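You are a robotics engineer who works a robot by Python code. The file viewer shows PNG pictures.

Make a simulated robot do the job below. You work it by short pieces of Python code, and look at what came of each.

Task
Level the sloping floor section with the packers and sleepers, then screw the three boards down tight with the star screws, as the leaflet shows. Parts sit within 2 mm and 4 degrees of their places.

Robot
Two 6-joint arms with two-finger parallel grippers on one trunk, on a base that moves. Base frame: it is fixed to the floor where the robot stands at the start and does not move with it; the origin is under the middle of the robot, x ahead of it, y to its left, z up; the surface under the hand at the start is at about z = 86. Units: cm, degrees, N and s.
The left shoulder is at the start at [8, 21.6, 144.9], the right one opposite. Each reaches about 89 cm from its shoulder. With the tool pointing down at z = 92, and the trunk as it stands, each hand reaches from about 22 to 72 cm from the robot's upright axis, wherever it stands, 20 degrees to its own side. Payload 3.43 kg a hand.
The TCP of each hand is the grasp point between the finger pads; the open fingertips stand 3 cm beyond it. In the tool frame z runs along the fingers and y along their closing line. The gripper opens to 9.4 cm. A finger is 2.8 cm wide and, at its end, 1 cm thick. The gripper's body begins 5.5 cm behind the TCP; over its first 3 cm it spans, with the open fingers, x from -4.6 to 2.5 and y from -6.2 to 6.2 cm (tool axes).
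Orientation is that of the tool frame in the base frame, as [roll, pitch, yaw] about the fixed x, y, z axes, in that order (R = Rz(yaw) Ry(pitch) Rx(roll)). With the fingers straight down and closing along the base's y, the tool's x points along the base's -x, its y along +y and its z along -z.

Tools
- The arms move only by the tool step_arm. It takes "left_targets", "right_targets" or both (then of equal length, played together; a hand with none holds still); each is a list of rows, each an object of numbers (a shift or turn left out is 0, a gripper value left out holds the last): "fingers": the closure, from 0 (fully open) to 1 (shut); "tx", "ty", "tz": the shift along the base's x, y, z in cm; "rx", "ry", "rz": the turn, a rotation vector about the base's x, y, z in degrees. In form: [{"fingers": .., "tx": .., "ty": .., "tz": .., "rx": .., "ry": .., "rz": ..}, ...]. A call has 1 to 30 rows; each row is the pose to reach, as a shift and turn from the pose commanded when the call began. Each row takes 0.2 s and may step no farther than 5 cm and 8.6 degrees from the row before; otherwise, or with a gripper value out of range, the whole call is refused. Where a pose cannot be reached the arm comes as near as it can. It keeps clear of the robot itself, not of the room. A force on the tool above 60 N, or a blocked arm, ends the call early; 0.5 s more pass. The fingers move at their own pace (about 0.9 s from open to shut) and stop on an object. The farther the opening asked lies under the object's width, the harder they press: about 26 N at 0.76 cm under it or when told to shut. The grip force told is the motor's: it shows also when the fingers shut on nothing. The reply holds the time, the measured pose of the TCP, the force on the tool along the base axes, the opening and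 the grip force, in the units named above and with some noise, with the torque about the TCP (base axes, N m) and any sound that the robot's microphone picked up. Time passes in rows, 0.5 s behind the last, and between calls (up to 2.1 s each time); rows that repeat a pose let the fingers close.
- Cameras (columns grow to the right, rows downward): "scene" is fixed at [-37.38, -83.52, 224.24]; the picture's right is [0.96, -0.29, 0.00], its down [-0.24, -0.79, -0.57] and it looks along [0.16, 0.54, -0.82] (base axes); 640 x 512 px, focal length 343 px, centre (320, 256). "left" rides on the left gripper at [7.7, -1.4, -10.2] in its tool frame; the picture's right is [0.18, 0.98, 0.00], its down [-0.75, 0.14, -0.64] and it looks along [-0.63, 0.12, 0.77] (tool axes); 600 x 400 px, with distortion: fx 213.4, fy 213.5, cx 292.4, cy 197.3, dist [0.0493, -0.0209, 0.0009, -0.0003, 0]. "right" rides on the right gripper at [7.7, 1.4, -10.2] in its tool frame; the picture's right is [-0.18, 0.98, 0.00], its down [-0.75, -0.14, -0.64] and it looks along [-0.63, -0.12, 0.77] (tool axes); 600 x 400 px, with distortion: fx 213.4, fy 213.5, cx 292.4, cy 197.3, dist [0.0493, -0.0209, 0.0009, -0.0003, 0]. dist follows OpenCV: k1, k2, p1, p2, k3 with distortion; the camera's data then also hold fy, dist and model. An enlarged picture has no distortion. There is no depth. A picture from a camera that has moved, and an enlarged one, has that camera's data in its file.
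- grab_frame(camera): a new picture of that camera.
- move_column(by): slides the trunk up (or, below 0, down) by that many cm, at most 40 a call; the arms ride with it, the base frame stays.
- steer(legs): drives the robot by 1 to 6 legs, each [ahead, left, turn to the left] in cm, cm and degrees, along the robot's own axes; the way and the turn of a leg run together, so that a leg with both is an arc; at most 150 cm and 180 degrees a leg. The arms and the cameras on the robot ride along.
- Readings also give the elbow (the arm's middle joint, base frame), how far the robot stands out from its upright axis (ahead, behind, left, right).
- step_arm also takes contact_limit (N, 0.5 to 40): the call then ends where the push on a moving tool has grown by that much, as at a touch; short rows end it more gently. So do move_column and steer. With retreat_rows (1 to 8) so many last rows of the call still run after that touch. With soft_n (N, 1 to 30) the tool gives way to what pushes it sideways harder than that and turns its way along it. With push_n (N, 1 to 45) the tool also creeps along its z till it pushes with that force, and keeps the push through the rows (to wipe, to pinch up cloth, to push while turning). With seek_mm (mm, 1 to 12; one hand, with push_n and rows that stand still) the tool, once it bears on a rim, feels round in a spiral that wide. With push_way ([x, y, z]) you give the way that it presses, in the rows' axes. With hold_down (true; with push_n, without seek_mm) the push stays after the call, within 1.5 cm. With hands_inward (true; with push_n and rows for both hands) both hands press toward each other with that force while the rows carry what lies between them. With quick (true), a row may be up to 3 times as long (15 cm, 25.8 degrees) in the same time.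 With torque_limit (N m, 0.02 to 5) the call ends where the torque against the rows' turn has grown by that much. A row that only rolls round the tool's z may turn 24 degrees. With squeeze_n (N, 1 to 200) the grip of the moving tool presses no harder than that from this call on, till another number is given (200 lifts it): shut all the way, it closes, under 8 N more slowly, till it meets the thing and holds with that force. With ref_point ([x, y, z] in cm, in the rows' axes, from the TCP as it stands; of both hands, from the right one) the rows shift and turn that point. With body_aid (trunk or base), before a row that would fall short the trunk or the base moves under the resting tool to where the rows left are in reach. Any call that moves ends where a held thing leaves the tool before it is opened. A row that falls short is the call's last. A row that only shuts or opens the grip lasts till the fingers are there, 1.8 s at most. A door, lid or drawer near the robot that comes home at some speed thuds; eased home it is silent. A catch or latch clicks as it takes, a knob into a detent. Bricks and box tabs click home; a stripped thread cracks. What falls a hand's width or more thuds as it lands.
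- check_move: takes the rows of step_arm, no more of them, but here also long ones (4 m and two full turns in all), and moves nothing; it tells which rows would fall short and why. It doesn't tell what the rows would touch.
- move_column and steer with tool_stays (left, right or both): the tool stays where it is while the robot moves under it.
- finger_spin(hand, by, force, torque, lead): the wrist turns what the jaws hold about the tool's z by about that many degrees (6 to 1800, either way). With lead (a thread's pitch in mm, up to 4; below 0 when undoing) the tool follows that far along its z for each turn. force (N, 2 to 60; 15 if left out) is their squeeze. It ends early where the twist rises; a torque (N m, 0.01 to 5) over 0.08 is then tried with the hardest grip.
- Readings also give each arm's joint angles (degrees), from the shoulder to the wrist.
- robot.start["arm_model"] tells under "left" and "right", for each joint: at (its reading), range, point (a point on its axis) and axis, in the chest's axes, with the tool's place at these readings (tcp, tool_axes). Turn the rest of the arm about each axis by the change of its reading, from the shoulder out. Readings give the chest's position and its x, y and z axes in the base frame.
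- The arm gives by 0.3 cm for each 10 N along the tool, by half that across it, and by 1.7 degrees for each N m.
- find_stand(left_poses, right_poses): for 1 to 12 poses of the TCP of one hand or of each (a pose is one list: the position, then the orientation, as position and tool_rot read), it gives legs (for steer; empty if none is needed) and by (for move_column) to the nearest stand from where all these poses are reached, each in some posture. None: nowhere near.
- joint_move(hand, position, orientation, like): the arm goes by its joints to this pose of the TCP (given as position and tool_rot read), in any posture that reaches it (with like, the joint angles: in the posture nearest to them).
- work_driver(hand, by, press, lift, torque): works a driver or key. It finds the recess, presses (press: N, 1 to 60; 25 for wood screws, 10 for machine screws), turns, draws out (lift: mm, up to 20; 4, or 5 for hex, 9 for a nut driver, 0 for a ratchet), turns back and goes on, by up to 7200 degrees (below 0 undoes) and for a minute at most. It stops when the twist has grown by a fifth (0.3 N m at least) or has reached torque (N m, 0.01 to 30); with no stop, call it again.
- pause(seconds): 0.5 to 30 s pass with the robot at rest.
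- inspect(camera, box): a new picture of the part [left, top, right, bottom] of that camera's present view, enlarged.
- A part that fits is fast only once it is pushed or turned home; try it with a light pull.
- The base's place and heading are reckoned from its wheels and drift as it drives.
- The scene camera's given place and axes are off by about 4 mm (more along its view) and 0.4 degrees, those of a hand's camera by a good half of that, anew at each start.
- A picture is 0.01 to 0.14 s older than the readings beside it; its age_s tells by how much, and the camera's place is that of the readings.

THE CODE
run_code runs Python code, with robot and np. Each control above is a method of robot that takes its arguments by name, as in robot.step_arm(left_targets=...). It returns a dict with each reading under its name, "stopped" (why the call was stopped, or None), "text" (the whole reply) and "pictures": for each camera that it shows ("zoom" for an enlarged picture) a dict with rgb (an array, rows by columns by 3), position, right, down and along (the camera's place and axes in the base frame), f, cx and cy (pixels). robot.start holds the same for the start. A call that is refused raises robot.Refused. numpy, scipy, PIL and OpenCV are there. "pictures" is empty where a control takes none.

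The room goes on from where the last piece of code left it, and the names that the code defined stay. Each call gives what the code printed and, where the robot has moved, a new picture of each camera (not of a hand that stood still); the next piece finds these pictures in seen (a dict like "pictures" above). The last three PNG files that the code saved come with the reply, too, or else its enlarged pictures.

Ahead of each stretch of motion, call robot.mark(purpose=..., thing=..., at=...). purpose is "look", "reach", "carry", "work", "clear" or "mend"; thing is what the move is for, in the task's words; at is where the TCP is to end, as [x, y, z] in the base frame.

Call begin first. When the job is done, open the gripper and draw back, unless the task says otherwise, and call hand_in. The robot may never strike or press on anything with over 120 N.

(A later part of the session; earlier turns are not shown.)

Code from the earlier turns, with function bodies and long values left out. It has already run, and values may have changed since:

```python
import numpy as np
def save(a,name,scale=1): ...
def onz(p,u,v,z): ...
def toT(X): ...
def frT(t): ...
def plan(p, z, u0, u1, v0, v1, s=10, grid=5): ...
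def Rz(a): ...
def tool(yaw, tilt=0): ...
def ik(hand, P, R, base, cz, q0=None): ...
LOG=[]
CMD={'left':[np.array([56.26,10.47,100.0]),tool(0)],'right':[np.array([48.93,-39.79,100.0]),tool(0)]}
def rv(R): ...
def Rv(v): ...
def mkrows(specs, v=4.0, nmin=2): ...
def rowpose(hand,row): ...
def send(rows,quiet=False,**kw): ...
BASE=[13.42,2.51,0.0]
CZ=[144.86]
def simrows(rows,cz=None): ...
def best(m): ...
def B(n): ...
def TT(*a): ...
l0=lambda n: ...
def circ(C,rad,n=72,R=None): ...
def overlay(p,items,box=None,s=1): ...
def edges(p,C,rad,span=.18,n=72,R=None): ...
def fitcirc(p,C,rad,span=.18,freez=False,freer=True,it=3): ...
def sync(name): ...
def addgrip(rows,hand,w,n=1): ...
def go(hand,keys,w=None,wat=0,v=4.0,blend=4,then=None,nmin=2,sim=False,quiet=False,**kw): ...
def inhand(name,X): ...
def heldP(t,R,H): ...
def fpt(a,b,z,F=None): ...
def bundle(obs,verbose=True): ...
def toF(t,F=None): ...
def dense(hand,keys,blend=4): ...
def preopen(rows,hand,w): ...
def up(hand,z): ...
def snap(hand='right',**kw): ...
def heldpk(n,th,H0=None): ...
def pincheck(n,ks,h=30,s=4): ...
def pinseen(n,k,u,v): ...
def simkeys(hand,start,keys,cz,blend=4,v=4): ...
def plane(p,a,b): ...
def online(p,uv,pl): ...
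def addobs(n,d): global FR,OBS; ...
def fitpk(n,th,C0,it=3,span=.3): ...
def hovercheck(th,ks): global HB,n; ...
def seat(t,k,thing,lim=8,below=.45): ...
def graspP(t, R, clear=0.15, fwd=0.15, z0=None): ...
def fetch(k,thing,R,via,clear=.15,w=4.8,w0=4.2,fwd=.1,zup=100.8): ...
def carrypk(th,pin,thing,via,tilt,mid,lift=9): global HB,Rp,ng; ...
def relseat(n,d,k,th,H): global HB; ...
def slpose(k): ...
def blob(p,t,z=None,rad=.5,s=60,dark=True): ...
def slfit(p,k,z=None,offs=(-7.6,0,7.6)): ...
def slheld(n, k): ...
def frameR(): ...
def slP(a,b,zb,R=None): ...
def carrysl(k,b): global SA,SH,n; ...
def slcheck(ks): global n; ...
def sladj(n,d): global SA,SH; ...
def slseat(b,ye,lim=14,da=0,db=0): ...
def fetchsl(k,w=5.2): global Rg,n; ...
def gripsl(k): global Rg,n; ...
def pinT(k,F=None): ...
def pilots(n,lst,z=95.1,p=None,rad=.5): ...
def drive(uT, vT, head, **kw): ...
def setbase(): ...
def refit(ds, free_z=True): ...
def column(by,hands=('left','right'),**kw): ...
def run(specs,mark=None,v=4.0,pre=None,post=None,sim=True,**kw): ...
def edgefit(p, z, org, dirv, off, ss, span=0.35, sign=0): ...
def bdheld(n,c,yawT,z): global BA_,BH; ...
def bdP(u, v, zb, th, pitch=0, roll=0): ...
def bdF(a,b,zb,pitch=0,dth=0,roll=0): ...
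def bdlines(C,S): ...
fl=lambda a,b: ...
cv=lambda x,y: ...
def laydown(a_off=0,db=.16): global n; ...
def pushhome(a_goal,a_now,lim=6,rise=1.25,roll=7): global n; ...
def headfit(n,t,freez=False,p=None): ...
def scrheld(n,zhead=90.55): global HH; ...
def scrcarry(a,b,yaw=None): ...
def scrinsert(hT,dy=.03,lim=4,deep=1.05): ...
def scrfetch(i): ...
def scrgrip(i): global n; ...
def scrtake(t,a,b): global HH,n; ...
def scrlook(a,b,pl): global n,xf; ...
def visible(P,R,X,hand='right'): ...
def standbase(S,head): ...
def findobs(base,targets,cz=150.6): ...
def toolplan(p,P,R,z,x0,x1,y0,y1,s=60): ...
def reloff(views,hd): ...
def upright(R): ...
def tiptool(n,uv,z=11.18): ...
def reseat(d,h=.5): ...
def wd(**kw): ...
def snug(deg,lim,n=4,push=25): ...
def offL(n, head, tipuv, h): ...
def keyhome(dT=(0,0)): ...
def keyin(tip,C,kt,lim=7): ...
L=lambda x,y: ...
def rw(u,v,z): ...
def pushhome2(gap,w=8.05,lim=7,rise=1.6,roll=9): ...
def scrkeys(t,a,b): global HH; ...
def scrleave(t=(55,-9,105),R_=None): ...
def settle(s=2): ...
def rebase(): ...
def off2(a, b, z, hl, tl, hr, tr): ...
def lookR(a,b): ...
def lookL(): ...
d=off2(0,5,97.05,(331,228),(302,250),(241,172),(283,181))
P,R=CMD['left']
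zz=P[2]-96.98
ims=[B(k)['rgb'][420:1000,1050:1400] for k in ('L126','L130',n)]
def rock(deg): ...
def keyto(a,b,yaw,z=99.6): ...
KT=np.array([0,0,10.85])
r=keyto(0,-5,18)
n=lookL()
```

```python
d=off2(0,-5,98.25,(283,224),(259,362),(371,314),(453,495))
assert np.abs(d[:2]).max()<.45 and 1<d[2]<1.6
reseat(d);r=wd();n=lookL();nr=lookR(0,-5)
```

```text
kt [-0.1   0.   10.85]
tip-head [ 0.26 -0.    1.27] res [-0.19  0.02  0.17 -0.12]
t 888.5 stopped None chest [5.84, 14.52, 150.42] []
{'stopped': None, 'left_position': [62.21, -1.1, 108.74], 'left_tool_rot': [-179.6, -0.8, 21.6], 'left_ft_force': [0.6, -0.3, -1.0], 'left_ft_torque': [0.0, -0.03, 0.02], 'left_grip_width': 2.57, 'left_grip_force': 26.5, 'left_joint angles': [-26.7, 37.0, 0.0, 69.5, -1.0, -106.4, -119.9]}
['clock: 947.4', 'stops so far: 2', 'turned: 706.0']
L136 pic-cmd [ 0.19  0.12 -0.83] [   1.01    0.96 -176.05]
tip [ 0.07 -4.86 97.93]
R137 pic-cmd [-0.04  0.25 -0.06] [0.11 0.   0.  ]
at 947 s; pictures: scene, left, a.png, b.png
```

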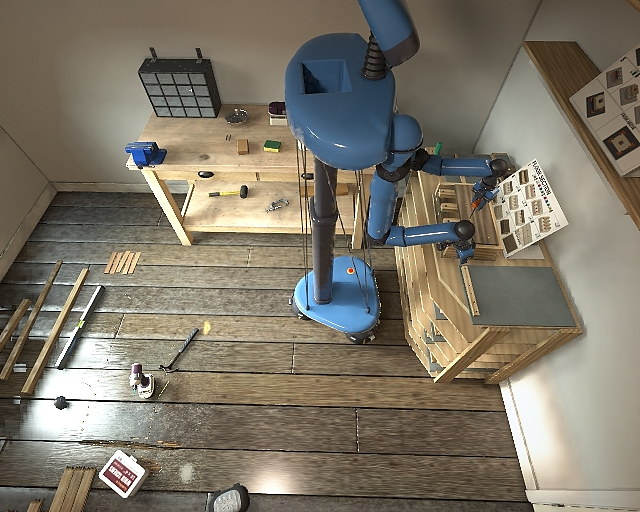

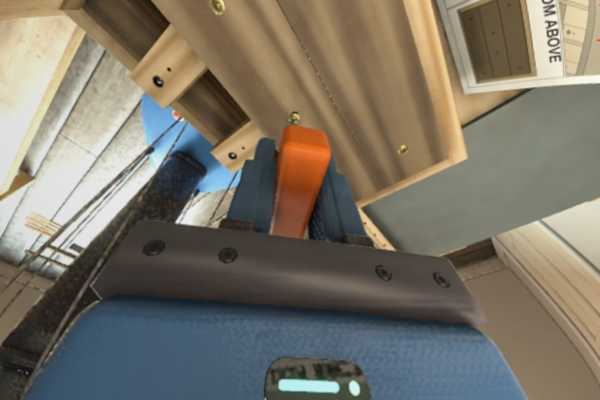

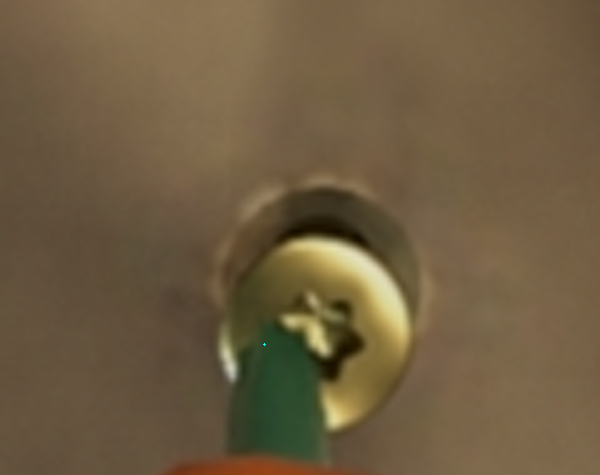

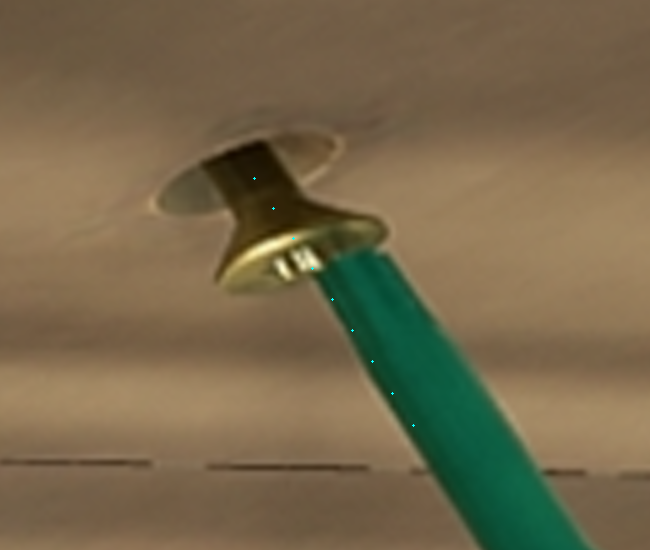

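```python
d=off2(0,-5,97.7,(316,335),(278,360),(302,254),(352,263))
assert np.abs(d).max()<.35
reseat(d);r=wd();n=lookL();nr=lookR(0,-5)
```

```text
kt [-0.07  0.09 10.85]
tip-head [-0.15  0.13  0.2 ] res [-0.22  0.01 -0.2   0.12]
t 948.6 stopped None chest [5.83, 14.51, 150.42] []
{'stopped': None, 'left_position': [62.36, -1.08, 108.24], 'left_tool_rot': [-179.7, -0.5, 10.5], 'left_ft_force': [0.6, -0.8, -0.4], 'left_ft_torque': [0.01, -0.01, -0.01], 'left_grip_width': 2.57, 'left_grip_force': 25.9, 'left_joint angles': [-26.5, 37.1, 0.0, 68.3, -0.6, -105.4, -131.0]}
['clock: 998.6', 'stops so far: 2', 'turned: 682.0']
L138 pic-cmd [ 0.12  0.12 -0.89] [  0.57  -0.35 -11.05]
tip [ 0.21 -4.87 97.36]
R139 pic-cmd [-0.07  0.26 -0.13] [0.14 0.05 0.  ]
at 999 s; pictures: scene, left, a.png, b.png
```

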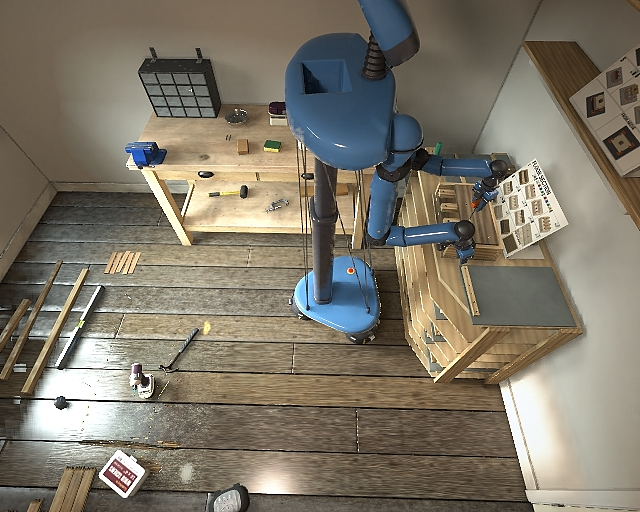

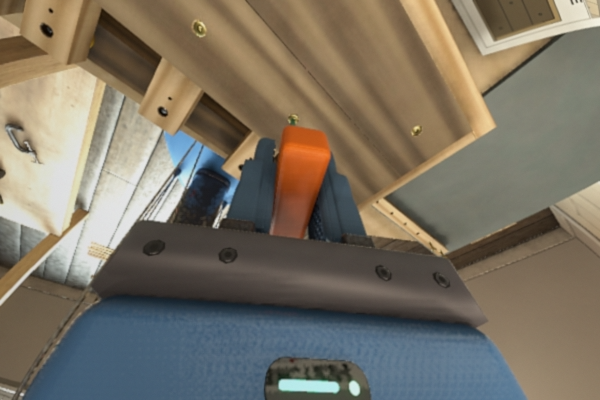

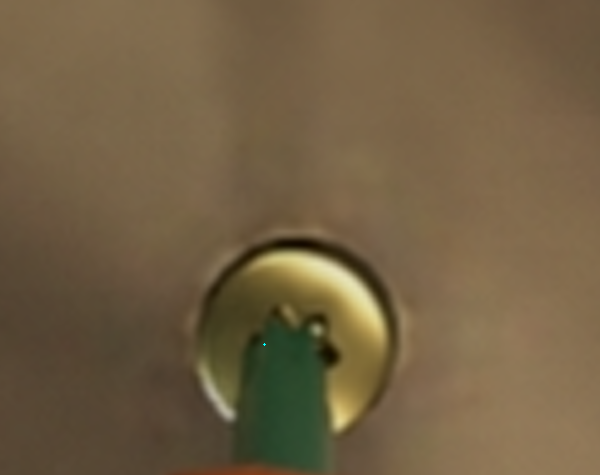

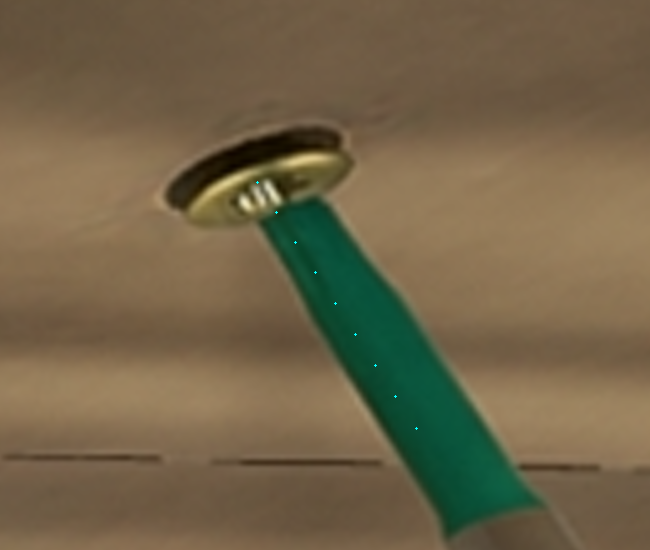

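```python
d=off2(0,-5,97.2,(296,346),(284,360),(268,188),(294,210))
assert np.abs(d).max()<.35
reseat(d);r=wd(by=720);n=lookL();nr=lookR(0,-5)
```

```text
kt [-0.07  0.12 10.85]
tip-head [-0.02  0.06  0.21] res [ 0.01 -0.    0.01 -0.  ]
t 999.4 stopped None chest [5.83, 14.51, 150.42] []
{'stopped': 'the twist has grown', 'left_position': [62.34, -1.16, 107.37], 'left_tool_rot': [179.6, -0.4, 100.4], 'left_ft_force': [-2.1, 0.7, 1.1], 'left_ft_torque': [0.1, 0.19, 0.0], 'left_grip_width': 2.57, 'left_grip_force': 26.4, 'left_joint angles': [-26.5, 37.0, 0.0, 67.2, -0.5, -104.2, -41.1]}
['clock: 1031.5', 'stops so far: 2', 'turned: 265.0', 'stopped: the twist has grown']
L140 pic-cmd [-0.06  0.12 -1.09] [ 0.09 -0.5  89.99]
tip [ 0.17 -4.94 96.6 ]
R141 pic-cmd [-0.07  0.27 -0.06] [ 0.11  0.   -0.  ]
at 1032 s; pictures: scene, left, a.png, b.png
```

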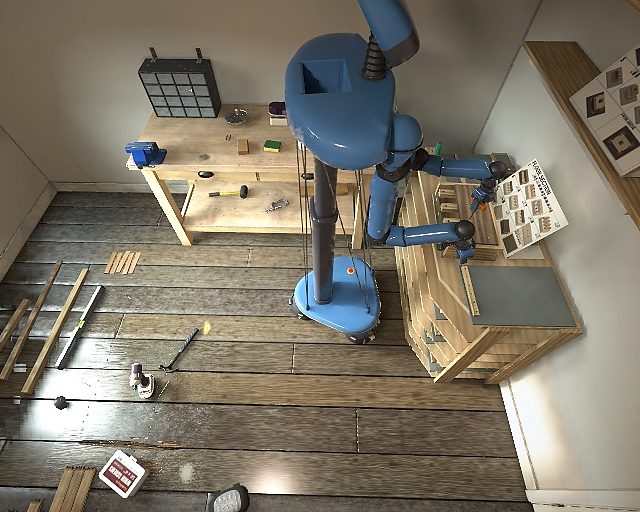

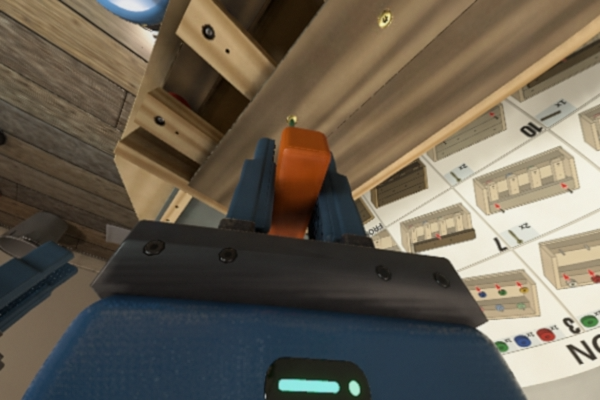

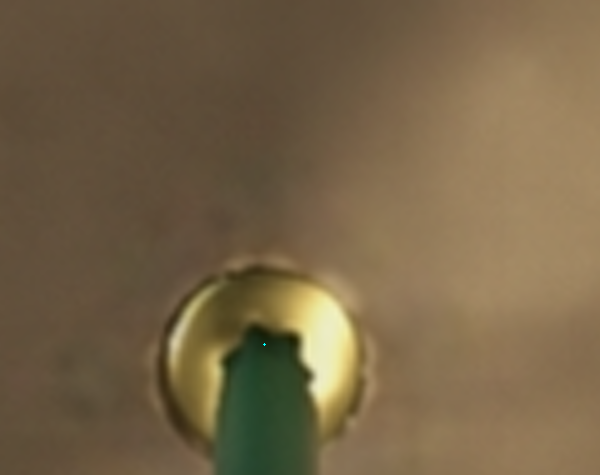

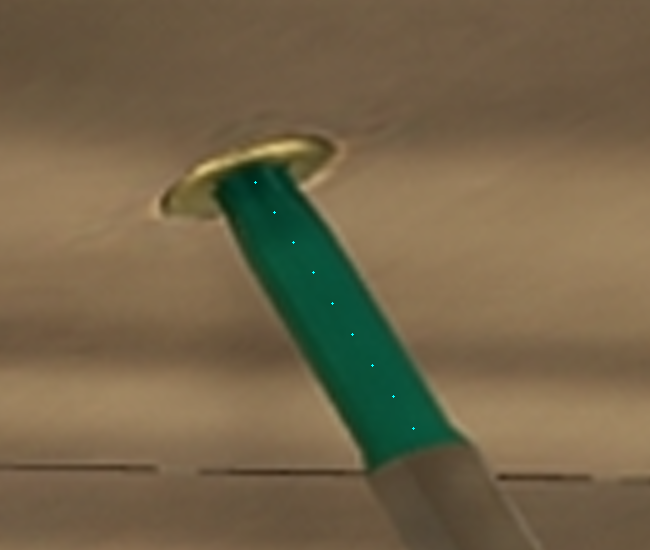

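```python
def evalstand(cu,cv_,hT,cz=150.5,show=False):
    c=frT([cu,cv_,0]);base=[c[0],c[1],hT-18];out={}
    V_=tool(-21.5,0)
    L_={'b3L hi':frT(fpt(-7.6,15,110.4)),'b3R hi':frT(fpt(-7.6,-15,110.4)),'b3R lo':frT(fpt(-7.6,-15,107.3)),'key lo':frT([52,73.2,97.9]),'key hi':frT([52,73.2,105.5])}
    for k,P_ in L_.items(): out['L '+k]=ik('left',P_,V_,base,cz)
    out['L pre']=ik('left',*bdF(-9.35,0,97.7),base,cz);out['L laid']=ik('left',*bdF(-9.35,0,95.1),base,cz)
    R_={'s0':frT([55.7,-27,92.3]),'s1 up':frT([55.7,-22.5,100]),'b3L lo':frT(fpt(-7.6,15,99.9)),'b3R hi':frT(fpt(-7.6,-15,103.2))}
    for k,P_ in R_.items(): out['R '+k]=ik('right',P_,V_,base,cz)
    if show:
        for k,(q,e,m,el) in out.items(): print('  ',k,q.round(),'err %.2f'%e)
    return min(min(115+o[0][5],(o[0][3]-22)/3) if o[1]<.05 else -9 for o in out.values())
res=[(round(evalstand(cu,cv_,h),1),cu,cv_,h) for cu in (-3,-2,-1,0,1) for cv_ in (13,15,17,19) for h in (12,15,18,21,24)]
res.sort(reverse=True);print(res[:10]);evalstand(*res[0][1:],show=True)
print(toT([BASE[0],BASE[1],0]))
# pick stand
Rb=tool(-20,15);Pb=graspP((79.4,62.9),Rb,0,.25,z0=88.3)
for cu,cv_,h in ((9,16,6),(11,17,6),(13,18,6),(13,19,0),(13,20,6)):
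    c=frT([cu,cv_,0])
    print(cu,cv_,h,[(cz,int(ik('left',Pb,Rb,[c[0],c[1],h-18],cz)[0][3])) for cz in (150.5,147,144,141,138,135)])
```

```text
[(np.float64(1.0), 0, 19, 18), (np.float64(0.8), -1, 19, 15), (np.float64(0.5), -2, 19, 12), (np.float64(0.4), 1, 19, 21), (np.float64(-0.1), 1, 19, 18), (np.float64(-0.2), 1, 17, 18), (np.float64(-0.3), 0, 19, 15), (np.float64(-0.4), 0, 17, 15), (np.float64(-0.5), -1, 19, 12), (np.float64(-0.6), -1, 17, 12)]
   L b3L hi [ -22.   31.    0.   83.    0. -114.    0.] err 0.00
   L b3R hi [ -52.   46.    0.   56.    0. -102.   30.] err 0.00
   L b3R lo [-52.  46.   0.  51.   0. -96.  30.] err 0.00
   L key lo [ 13.  50.   0.  26.  -0. -75. -35.] err 0.00
   L key hi [ 13.  44.   0.  50.  -0. -95. -35.] err 0.00
   L pre [-44.  33.   0.  61. -14. -99. 111.] err 0.00
   L laid [-44.  34.   0.  55. -14. -94. 112.] err 0.00
   R s0 [ 52.  25.   0.  60.  -0. -85. -31.] err 0.00
   R s1 up [  48.   20.    0.   82.   -0. -102.  -26.] err 0.00
   R b3L lo [-26.  31.   0.  63.   0. -95.  47.] err 0.00
   R b3R hi [   6.    5.    0.  107.    0. -113.   15.] err 0.00
[ 1.05 15.29  0.  ]
9 16 6 [(150.5, 12), (147, 12), (144, 12), (141, 12), (138, 12), (135, 12)]
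11 17 6 [(150.5, 12), (147, 12), (144, 12), (141, 12), (138, 30), (135, 40)]
13 18 6 [(150.5, 12), (147, 12), (144, 20), (141, 37), (138, 45), (135, 52)]
13 19 0 [(150.5, 12), (147, 27), (144, 41), (141, 49), (138, 56), (135, 61)]
13 20 6 [(150.5, 12), (147, 12), (144, 30), (141, 41), (138, 49), (135, 55)]
at 1032 s; pictures: none, as the robot has not moved
```

```python
res=[(round(evalstand(cu,cv_,h),1),cu,cv_,h) for cu in (-3,-2.5,-2,-1.5,-1) for cv_ in (20,21,22,23) for h in (11,13,15,17)]
res.sort(reverse=True);print(res[:8]);evalstand(*res[0][1:],show=True)
KT=np.array([0,0,10.75])
def keyhome():
    P,R=CMD['left'];F=np.array(LOG[-1]['left_ft_force']);rel=np.r_[F[:2]*.05,0];tt=toT(P)
    Rg=tool(-21.5,0);Pg=frT([52,73.22,97.8]);Ph=Pg+[0,0,7.4];t=toT(Pg)
    keys=[(P+rel+[0,0,1],R,.4),(P+rel+[0,0,3.2],upright(R),.8)]+([(frT([max(tt[0],58)+1,38,110.5]),Rv(.6*rv(tool(-21.5,8)@R.T))@R)] if tt[1]<30 else [])+[(frT([t[0]+10,t[1]-15,111.3]),tool(-21.5,6)),(frT([t[0]+4,t[1]-1.2,110]),tool(-21.5,3)),(Ph+[0,0,2],Rg,.8),(Ph,Rg,.5)]
    return run({'left':dict(keys=keys,blend=[.3,2]+[4]*(len(keys)-5)+[2,1])},('carry','star key',Pg))
r=keyhome();n=lookL()
```

```text
[(np.float64(2.7), -3, 23, 13), (np.float64(2.6), -1.5, 23, 17), (np.float64(2.6), -1.5, 22, 17), (np.float64(2.5), -2.5, 22, 15), (np.float64(2.5), -3, 22, 13), (np.float64(2.4), -2, 23, 15), (np.float64(2.3), -2, 22, 15), (np.float64(2.2), -1, 23, 17)]
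   L b3L hi [ -21.   33.    0.   79.    0. -112.    4.] err 0.00
   L b3R hi [-49.  54.   0.  40.   0. -94.  32.] err 0.00
   L b3R lo [-49.  56.   0.  32.   0. -87.  32.] err 0.00
   L key lo [ 15.  45.   0.  35.  -0. -80. -31.] err 0.00
   L key hi [ 15.  42.   0.  55.  -0. -97. -31.] err 0.00
   L pre [-42.  39.   0.  50. -13. -95. 115.] err 0.00
   L laid [-42.  40.   0.  43. -13. -90. 116.] err 0.00
   R s0 [ 47.  39.   0.  35.  -0. -75. -30.] err 0.00
   R s1 up [ 43.  30.   0.  67.  -0. -96. -26.] err 0.00
   R b3L lo [-26.  35.   0.  57.   0. -92.  42.] err 0.00
   R b3R hi [   7.   12.    0.   99.    0. -111.   10.] err 0.00
left 20 rows; margin 4.3 err 0.00 minJ4 60 elbow z 121 end q [ 32.  39.   0.  60.  -0. -99. -42.] elbowT [ 26.91  53.44 124.64]
left cmdT [ 52.    73.22 105.2 ] meas-cmd [ 0.12  0.09 -0.22] [ 0.19 -0.07 -0.1 ] fk-cmd [ 0.15 -0.24 -0.08] [ 0.19 -0.26 -0.14] 
   F [-0.2, 0.5, -1.0] M [0.04, 0.0, 0.02] w 2.57 gf 26.0 q [32.1, 38.8, 0.0, 59.7, -0.1, -98.2, -41.6]
t 1036.6 stopped None chest [5.84, 14.55, 150.42] []
L142 pic-cmd [ 0.43  0.06 -0.12] [ 0.17 -0.19  0.02]
tip [-10.62  49.67  94.33]
at 1037 s; pictures: scene, left, a.png
```

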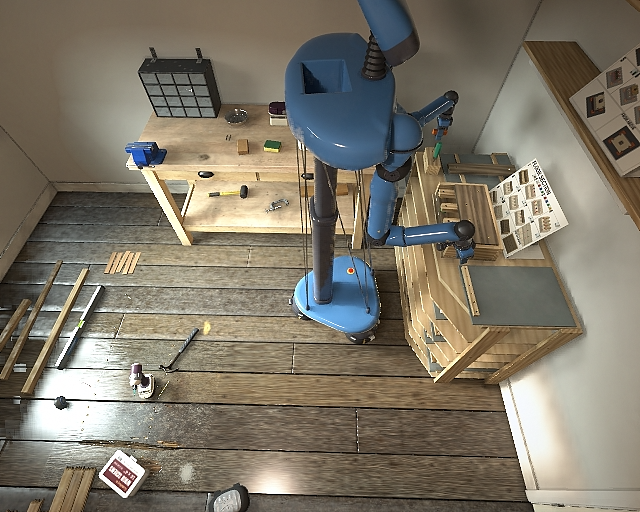

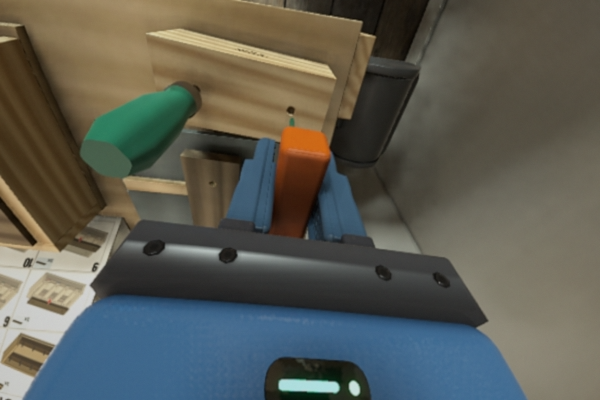

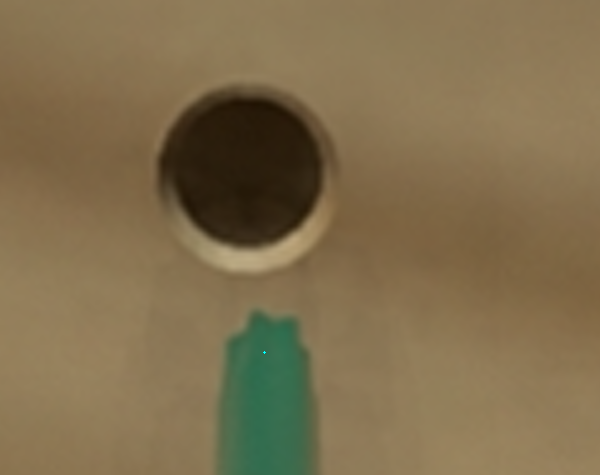

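```python
p=B(n);P,R=CMD['left'];kt=tiptool(n,(1168.6,480),KT[2]);tip=P+R@kt;C=onz(p,1164.6,445.6,93.2);print(kt,tip-C,toT(C));KH=toT(C)
def keyin(C,kt,lean=0,lim=7):
    P,R=CMD['left'];Rn=upright(R);Rn=Rv(lean*Rn[:,1])@Rn;print('down in tool',np.degrees(Rn.T@[0,0,-1.]));k=lambda z:(np.r_[C[:2],z]-Rn@kt,Rn)
    return go('left',[k(93.7),k(87.0)],v=.5,blend=.15,contact_limit=lim)
r=keyin(C,kt,.7);print('tip z',r['left_position'][2]-KT[2]);save(np.zeros((8,8,3)),'a.png')
```

```text
[ 0.    0.03 10.75] [0.46 0.01 1.13] [51.82 73.13 93.2 ]
down in tool [-0.7   0.   57.29]
left cmdT [51.95 73.09 97.75] meas-cmd [-0.06  0.14  0.08] [ 0.07 -0.35 -0.21] fk-cmd [-0.08 -0.24  0.16] [ 0.07 -0.43 -0.1 ] 
   F [-0.7, -0.1, -0.2] M [0.02, 0.03, 0.01] w 2.57 gf 25.6 q [32.0, 39.9, 0.0, 44.7, -0.4, -84.7, -41.5]
t 1040.6 stopped None chest [5.81, 14.54, 150.42] []
tip z 87.08
at 1041 s; pictures: scene, left, a.png
```

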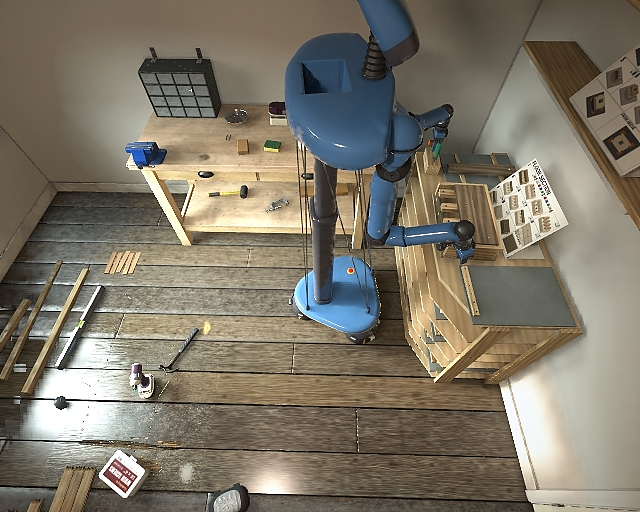

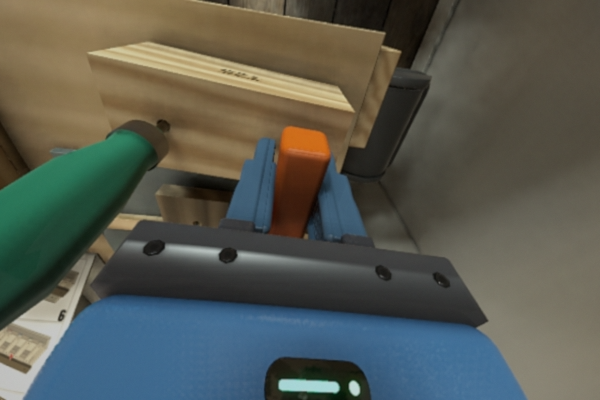

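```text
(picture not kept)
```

```python
def viastand(P,R,stand):
    # pose to take now so that, after driving to stand=(u,v,headingT), the hand is at (P,R)
    c=frT([stand[0],stand[1],0]);dh=BASE[2]-(stand[2]-18)
    return Rz(dh)@(P-c)+[BASE[0],BASE[1],0],Rz(dh)@R
PS=(11.5,19,4)
P,R=CMD['left'];Pv,Rv_=viastand(Pb+[0,0,13.3],Rb,PS);print(toT(Pv))
robot.mark(purpose='clear',thing='star key',at=(P+[0,0,7]).tolist())
rows=mkrows({'left':dict(keys=[(P+[0,0,7.3],R,.8),(frT([61,71.5,106.5]),tool(-20,7)),(Pv,Rv_)],blend=[2,4],w=8.6,wat=.6)},v=4)
preopen(rows,'left',3.8);simrows(rows);ck=robot.check_move(**rows)['text'];assert 'every row' in ck,ck
r=send(rows)
robot.mark(purpose='reach',thing='near board',at=Pb.tolist())
r=drive(PS[0],PS[1],PS[2]-18);print(r['stopped']);save(np.zeros((8,8,3)),'a.png')
```

```text
[ 67.26  61.37 104.56]
left 11 rows; margin 18.1 err 0.00 minJ4 42 elbow z 125 end q [ 17.  45.   0.  46.   6. -77. -24.] elbowT [ 32.75  48.77 127.57]
left cmdT [ 67.26  61.37 104.56] meas-cmd [-0.05 -0.05 -0.07] [-0.09  0.03 -0.08] fk-cmd [-0.22 -0.3   0.05] [-0.18 -0.07 -0.05] 
   F [0.8, 0.8, 0.1] M [-0.04, -0.01, 0.01] w 8.62 gf 0.0 q [17.3, 44.4, 0.0, 47.2, 6.2, -77.8, -23.9]
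t 1043.6 stopped None chest [5.83, 14.52, 150.42] []
leg [10.73  2.8 ] -1.8540202472333913
left cmdT [ 78.74  63.12 104.56] meas-cmd [-0.3  -0.4   0.07] [-0.16 -0.15 -0.13] fk-cmd [-0.19 -0.29  0.05] [-0.16 -0.07 -0.14] 
   F [-0.6, -0.2, 0.6] M [0.02, -0.05, -0.01] w 8.62 gf 0.1 q [17.3, 44.5, 0.0, 47.0, 6.2, -77.7, -24.0]
right cmdT [ 56.59  -6.85 105.  ] meas-cmd [-0.1  -0.21 -0.08] [ 0.06 -0.07  0.09] fk-cmd [-0.08 -0.17 -0.02] [ 0.    0.04 -0.01] 
   F [0.4, 0.1, -0.7] M [0.01, -0.03, 0.01] w 2.2 gf 0.0 q [16.7, -5.1, 0.0, 120.7, 7.8, -99.1, -22.5]
t 1045.5 stopped None chest [16.35, 14.98, 150.45] []
base [16.27, 15.07, -14.3] T [11.   19.32  0.  ] -14.093218224438425
None
at 1045 s; pictures: scene, right, left, a.png
```

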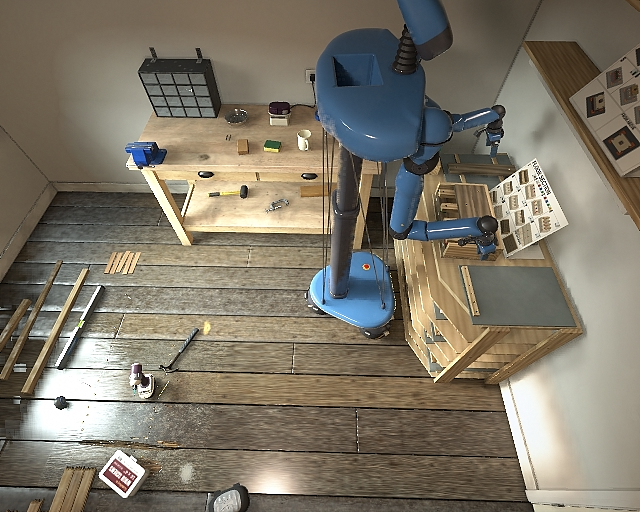

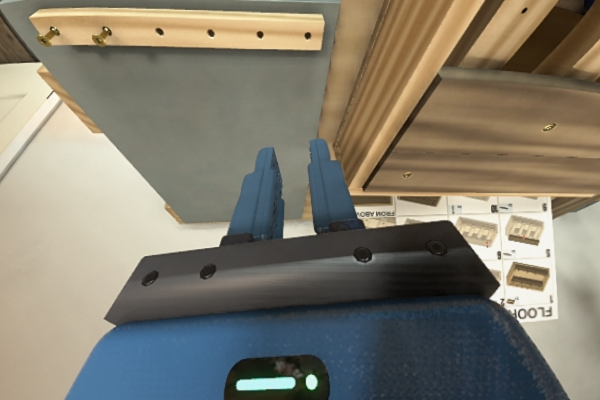

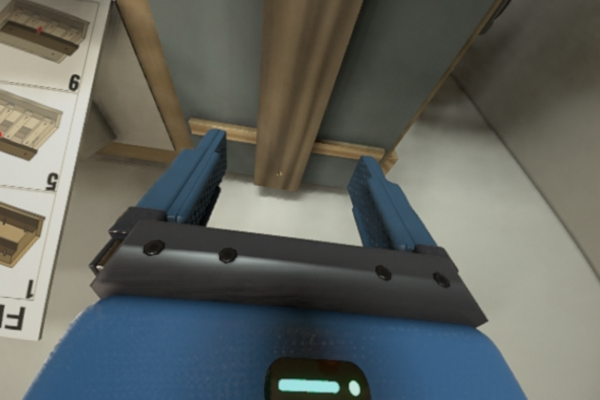

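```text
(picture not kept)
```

```python
rebase();n=snap('left');p=B(n);save(plan(p,90.11,68,100,52,74,s=20,grid=2),'b.png')
r=column(-9.5);rebase()
n=snap('left');p=B(n);P,R=CMD['left'];print(toT(P))
save(plan(p,90.11,68,100,52,74,s=25,grid=2),'a.png')
```

```text
base [16.27, 15.07, np.float64(-14.093218224438425)] chest [16.35, 14.98, 150.45] [-0.  0.  1.]
L143 pic-cmd [-0.08 -0.46 -0.01] [-0.19 -0.14 -0.07]
left cmdT [78.53 62.75 95.23] meas-cmd [ 0.33 -0.15 -0.19] [ 0.04  0.05 -0.01] fk-cmd [-0.07  0.1  -0.27] [0.01 0.04 0.04] 
   F [-1.0, 0.2, 0.3] M [0.01, -0.02, 0.02] w 8.62 gf 0.1 q [17.3, 44.5, 0.0, 46.5, 6.2, -77.2, -24.0]
right cmdT [56.41 -6.82 95.63] meas-cmd [ 0.17 -0.25 -0.18] [0.07 0.03 0.09] fk-cmd [ 0.05 -0.16 -0.22] [-0.02 -0.05  0.02] 
   F [0.1, -0.4, 0.0] M [0.0, 0.02, 0.0] w 2.2 gf 0.0 q [16.6, -5.1, 0.0, 120.3, 7.8, -98.6, -22.5]
t 1047.2 stopped None chest [16.48, 15.0, 141.22] []
base [16.3, 15.07, np.float64(-14.093218224438425)] chest [16.48, 15.0, 141.22] [0. 0. 1.]
L144 pic-cmd [ 0.31 -0.07 -0.13] [-0.07  0.12  0.11]
[78.68 62.79 95.01]
at 1047 s; pictures: scene, right, left, b.png, a.png
```

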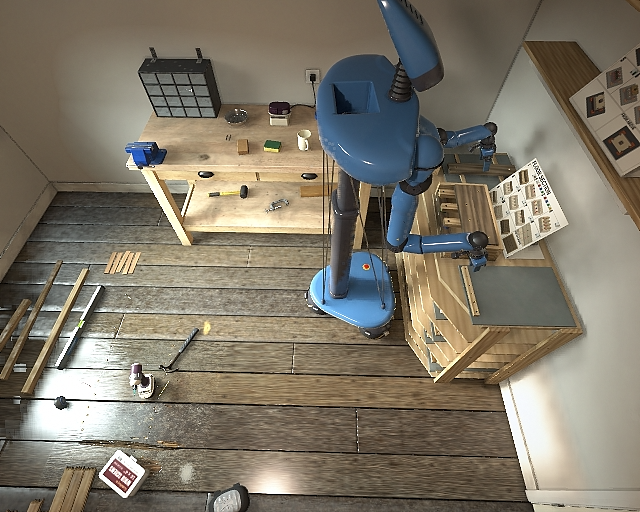

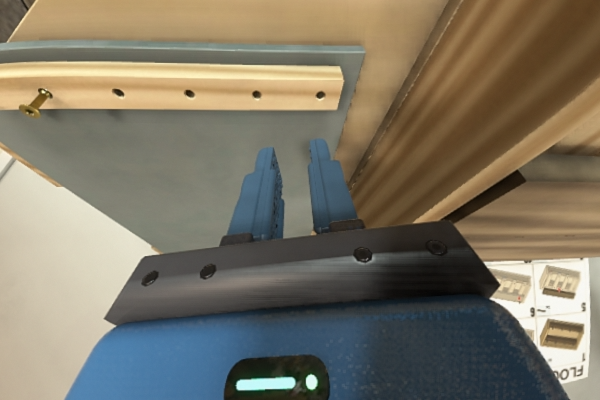

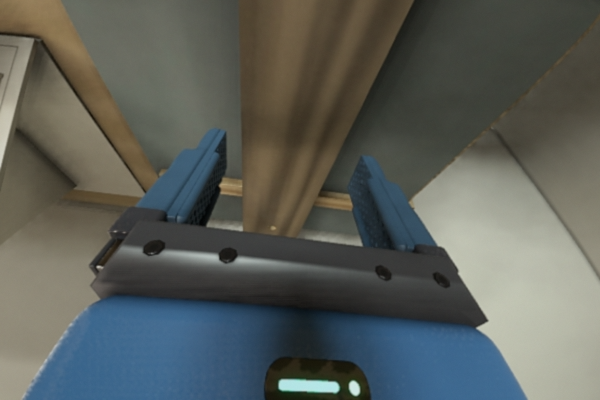

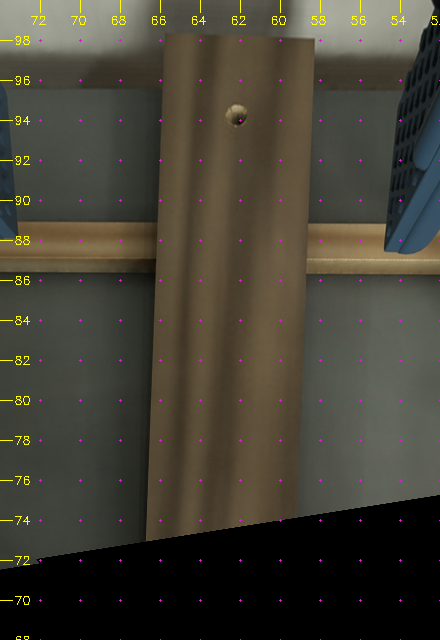

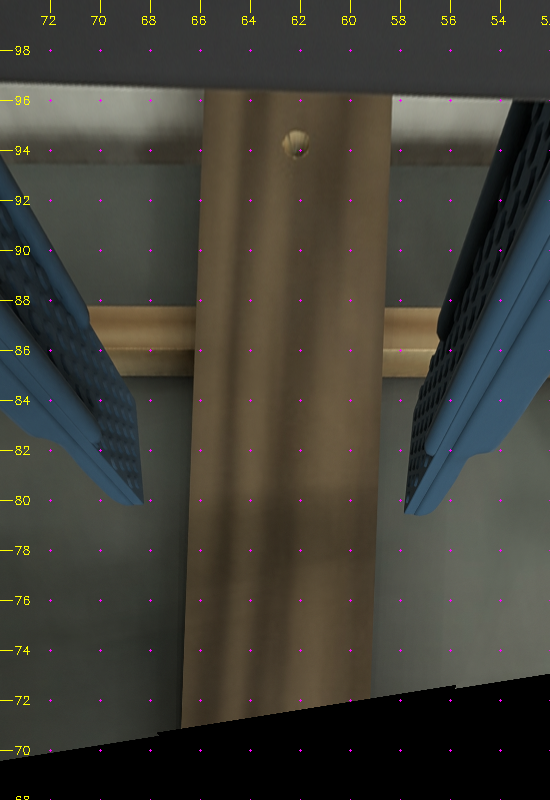

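```python
def fitboard(p,v0,us=(73,75,77,79,82,90,93),yaw=-2.1):
    dv=np.array([np.cos(np.radians(yaw)),np.sin(np.radians(yaw))]);ss=np.array(us)-79.25
    eL=edgefit(p,90.11,(79.25,v0),dv,3.79,ss,span=.3);eR=edgefit(p,90.11,(79.25,v0),dv,-3.79,ss,span=.3);print(eL[:,0].round(2),eR[:,0].round(2))
    k=np.polyfit(ss,(eL[:,0]+eR[:,0])/2,1);return v0+k[1],yaw+np.degrees(k[0])
vc,yw=fitboard(p,62.7);print(vc,yw)
Rb=tool(yw-18,15);Pg=graspP((79.25,vc),Rb,0,.25,z0=88.3);print(ik('left',Pg,Rb,BASE,CZ[0])[:3])
r=go('left',[(Pg+[0,0,2.6],Rb),(Pg,Rb)],v=.5,blend=.4,contact_limit=6)
print('left to go',r['left_position'][2]-Pg[2]);assert r['stopped'] is None
r=send({'left_targets':[dict(fingers=1-6.4/9.4)]})
n=snap('left');p=B(n);vc,yw=fitboard(p,vc,us=(72,73,74,75,83,85),yaw=yw);print(vc,yw,toT(CMD['left'][0]));save(np.zeros((8,8,3)),'a.png')
```

```text
[3.75 3.75 3.75 3.75 3.75 3.76 3.76] [-3.77 -3.77 -3.78 -3.78 -3.78 -3.77 -3.76]
62.68618309110245 -2.072987101470259
(array([ 16.93,  48.6 ,   0.  ,  31.88,   6.29, -66.75, -24.69]), 2.5511026056306163e-14, 29.8795385372997)
left cmdT [79.02 62.69 91.26] meas-cmd [ 0.1  -0.15  0.04] [-0.13 -0.06 -0.15] fk-cmd [-0.23  0.1  -0.06] [-0.17 -0.1  -0.08] 
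   F [0.2, 0.8, 0.5] M [-0.03, 0.03, -0.01] w 8.62 gf 0.0 q [17.1, 47.6, 0.0, 33.7, 6.5, -67.5, -24.9]
t 1049.6 stopped None chest [16.5, 14.99, 141.21] []
left to go 0.04360991778590062
left cmdT [79.02 62.69 91.26] meas-cmd [ 0.13 -0.15 -0.01] [-0.13 -0.06 -0.15] fk-cmd [-0.18  0.11 -0.07] [-0.16 -0.1  -0.06] 
   F [-0.6, -0.1, -0.3] M [-0.08, 0.04, -0.07] w 7.53 gf 26.2 q [17.1, 47.8, 0.0, 33.3, 6.5, -67.3, -24.9]
t 1050.4 stopped None chest [16.5, 15.0, 141.21] []
L145 pic-cmd [ 0.06 -0.09 -0.05] [-0.14 -0.05  0.08]
[3.79 3.79 3.79 3.79 3.81 3.81] [-3.75 -3.75 -3.75 -3.75 -3.75 -3.75]
62.71222205214141 -2.0283410395120125 [78.98 62.68 91.21]
at 1050 s; pictures: scene, left, a.png
```

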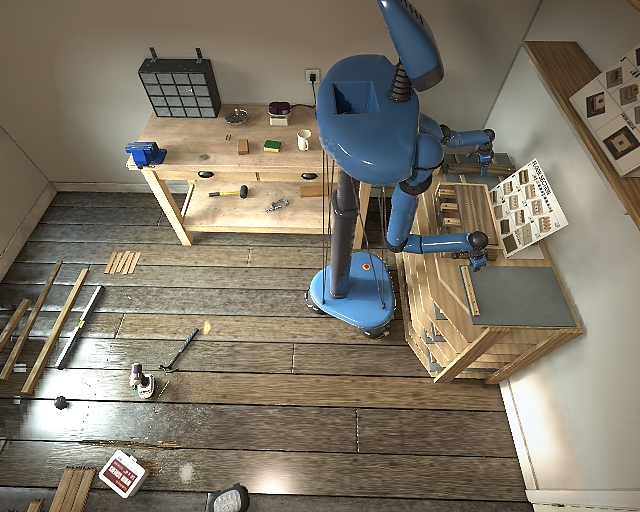

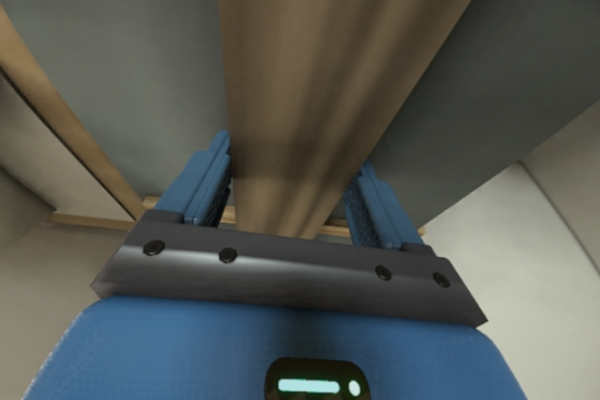

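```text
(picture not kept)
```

```python
bdheld(n,(79.25,vc),yw,90.11)
a0=-9.35;FS=(-2.6,21.5,15);Pe,Re=bdF(a0,0,97.7)
robot.mark(purpose='carry',thing='near board',at=Pe.tolist())
r=column(9.3);assert r['stopped'] is None and r['left_grip_width']>7.3
Pv,Rv_=viastand(*bdF(a0,1,99.3),FS);Pr,Rr=viastand(frT([47,-14,105]),tool(-8,14),FS);print(toT(Pv),toT(Pr))
keys=[bdP(77.5,61.5,99,4),bdP(72.5,50,99.3,35),bdP(66.5,32,99.3,64),(Pv,Rv_)]
rows=mkrows({'left':dict(keys=keys,blend=[1.5,5,5]),'right':dict(keys=[(Pr,Rr)])},v=4);simrows(rows);print(robot.check_move(**rows)['text'])
# board ends against the right hand, row by row
for rl,rr in zip(rows['left_targets'],rows['right_targets']):
    P,R=rowpose('left',rl);P2,_=rowpose('right',rr);C=P+R@BH;S=R@BA_
    print(toT(C+S@[-19,0,0]).round(),toT(C+S@[19,0,0]).round(),toT(P2).round())
save(np.zeros((8,8,3)),'a.png')
```

```text
BH [0.03 0.05 1.13]
left cmdT [ 78.98  62.68 100.41] meas-cmd [ 0.03 -0.13 -0.02] [ 0.02  0.02 -0.1 ] fk-cmd [-0.31  0.12  0.1 ] [ 0.04  0.08 -0.04] 
   F [-1.2, -0.2, -2.4] M [-0.02, 0.02, 0.01] w 7.53 gf 26.6 q [17.1, 47.1, 0.0, 34.9, 6.4, -68.3, -24.8]
right cmdT [ 56.44  -6.81 104.83] meas-cmd [ 0.15 -0.29 -0.2 ] [0.08 0.13 0.09] fk-cmd [-0.09 -0.16 -0.08] [ 0.05  0.13 -0.01] 
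   F [-0.1, 0.1, -0.5] M [-0.04, -0.01, 0.03] w 2.2 gf 0.1 q [16.7, -5.1, 0.0, 120.6, 7.8, -99.1, -22.5]
t 1052.1 stopped None chest [16.56, 14.91, 150.19] []
[ 63.58  11.91 102.3 ] [ 52.69 -25.01 105.  ]
left 18 rows; margin 12.9 err 0.00 minJ4 40 elbow z 118 end q [ -42.   37.    0.   57.  -14. -100.  111.] elbowT [ 36.93  26.28 123.64]
right 18 rows; margin 10.3 err 0.00 minJ4 112 elbow z 114 end q [  44.    3.    0.  112.    9. -105.  -36.] elbowT [ 24.71  -5.37 114.38]
every row is in reach
[ 60.  62. 100.] [ 98.  62. 100.] [ 56.  -7. 105.]
[ 58.  59. 101.] [ 96.  63. 101.] [ 56.  -8. 105.]
[ 58.  55. 101.] [ 95.  62. 101.] [ 56.  -9. 105.]
[ 57.  50. 101.] [ 93.  62. 101.] [ 56. -10. 105.]
[ 57.  46. 101.] [ 91.  62. 101.] [ 55. -12. 105.]
[ 57.  41. 101.] [ 89.  61. 101.] [ 55. -13. 105.]
[ 57.  36. 101.] [ 87.  60. 101.] [ 55. -14. 105.]
[ 57.  31. 101.] [ 84.  57. 101.] [ 55. -15. 105.]
[ 57.  26. 101.] [ 81.  55. 101.] [ 54. -16. 105.]
[ 58.  21. 101.] [ 79.  53. 101.] [ 54. -17. 105.]
[ 58.  16. 101.] [ 76.  50. 101.] [ 54. -19. 105.]
[ 58.  12. 101.] [ 74.  47. 101.] [ 54. -20. 105.]
[ 58.   8. 101.] [ 73.  43. 101.] [ 54. -21. 105.]
[ 58.   4. 101.] [ 72.  40. 101.] [ 53. -22. 105.]
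[ 59.  -0. 101.] [ 70.  36. 101.] [ 53. -23. 105.]
[ 59.  -4. 101.] [ 69.  33. 101.] [ 53. -24. 105.]
[ 59.  -6. 101.] [ 69.  31. 101.] [ 53. -25. 105.]
[ 59.  -6. 101.] [ 68.  31. 101.] [ 53. -25. 105.]
at 1052 s; pictures: scene, right, left, a.png
```

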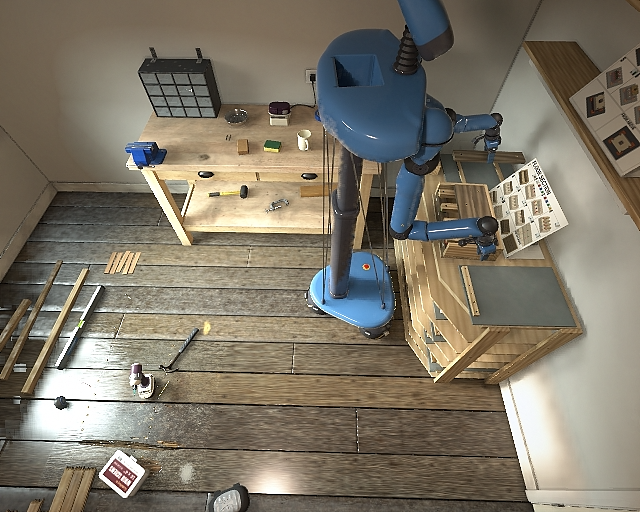

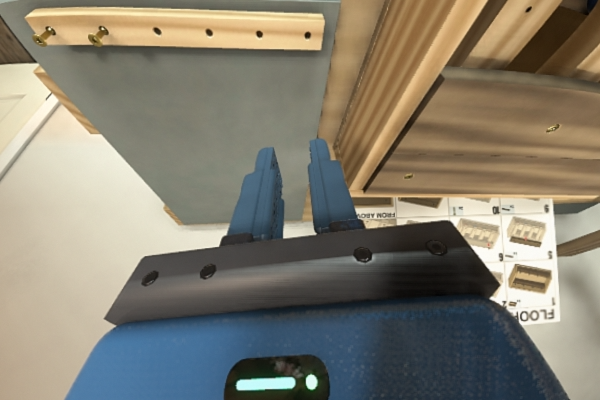

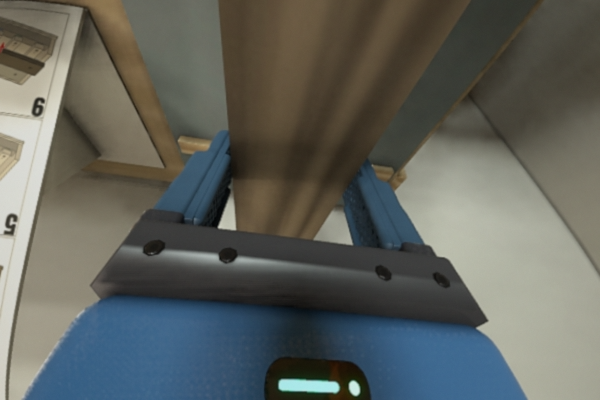

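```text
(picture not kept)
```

```python
r=send(rows);assert r['stopped'] is None and r['left_grip_width']>7.3
r=drive(FS[0],FS[1],FS[2]-18);print(r['stopped'],r['chest axes']);save(np.zeros((8,8,3)),'a.png')
```

```text
left cmdT [ 63.58  11.91 102.3 ] meas-cmd [-0.01 -0.11  0.07] [-0.08  0.3  -0.2 ] fk-cmd [-0.18  0.13  0.22] [-0.16  0.22 -0.11] 
   F [0.0, 0.7, -1.4] M [-0.03, 0.01, 0.02] w 7.53 gf 26.4 q [-41.6, 36.5, 0.0, 58.2, -13.9, -100.3, 111.1]
right cmdT [ 52.69 -25.01 105.  ] meas-cmd [ 0.19 -0.36 -0.22] [ 0.09 -0.03  0.02] fk-cmd [-0.09 -0.14  0.05] [-0.01 -0.06  0.01] 
   F [0.3, -0.1, -0.7] M [0.01, -0.01, -0.01] w 2.2 gf 0.0 q [44.5, 3.5, 0.0, 112.4, 9.2, -104.8, -36.3]
t 1056.9 stopped None chest [16.54, 14.87, 150.19] []
leg [-12.93   4.32] 11.093218224438425
left cmdT [ 50.47  24.21 102.3 ] meas-cmd [-0.29  0.17  0.23] [-0.2  0.1 -0.2] fk-cmd [-0.29  0.04  0.17] [-0.13  0.25 -0.21] 
   F [-0.3, 0.3, -2.4] M [0.03, 0.02, 0.01] w 7.53 gf 26.5 q [-41.7, 36.5, 0.0, 58.1, -13.9, -100.3, 111.1]
right cmdT [ 46.99 -14.13 105.  ] meas-cmd [-0.19  0.01 -0.03] [-0.01 -0.1   0.04] fk-cmd [-0.1  -0.11  0.04] [ 0.   -0.06  0.01] 
   F [0.1, 0.1, 1.5] M [-0.01, -0.02, -0.02] w 2.2 gf 0.1 q [44.5, 3.4, 0.0, 112.5, 9.2, -104.8, -36.3]
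t 1058.8 stopped None chest [3.91, 21.03, 150.26] []
base [4.2, 20.62, -2.6] T [-2.7  21.23  0.  ] -2.8429495650721632
None [[0.9988, -0.0496, 0.0016], [0.0496, 0.9988, -0.0003], [-0.0016, 0.0004, 1.0]]
at 1059 s; pictures: scene, right, left, a.png
```

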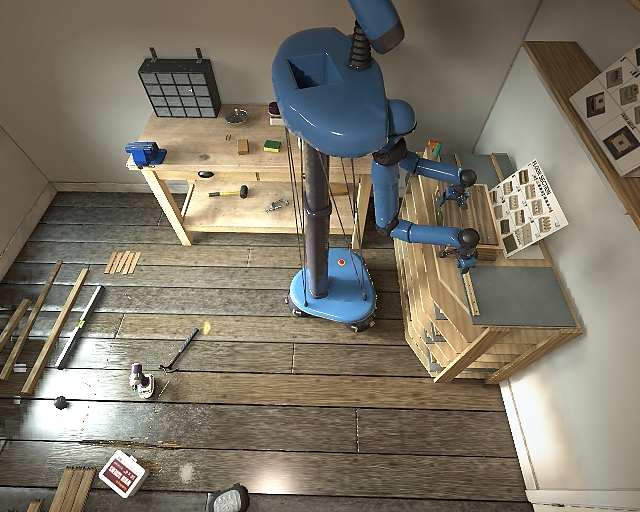

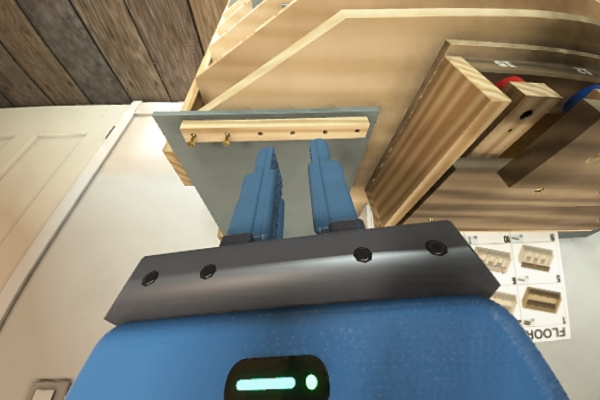

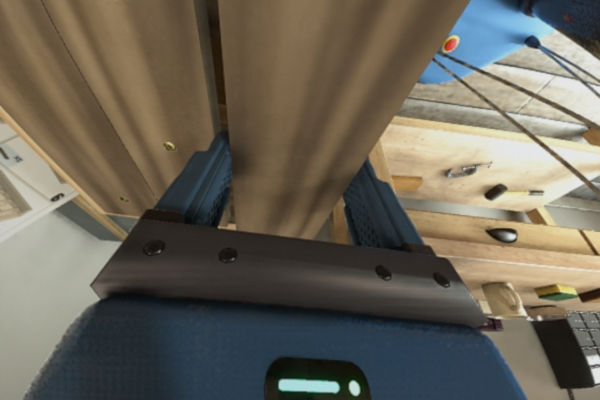

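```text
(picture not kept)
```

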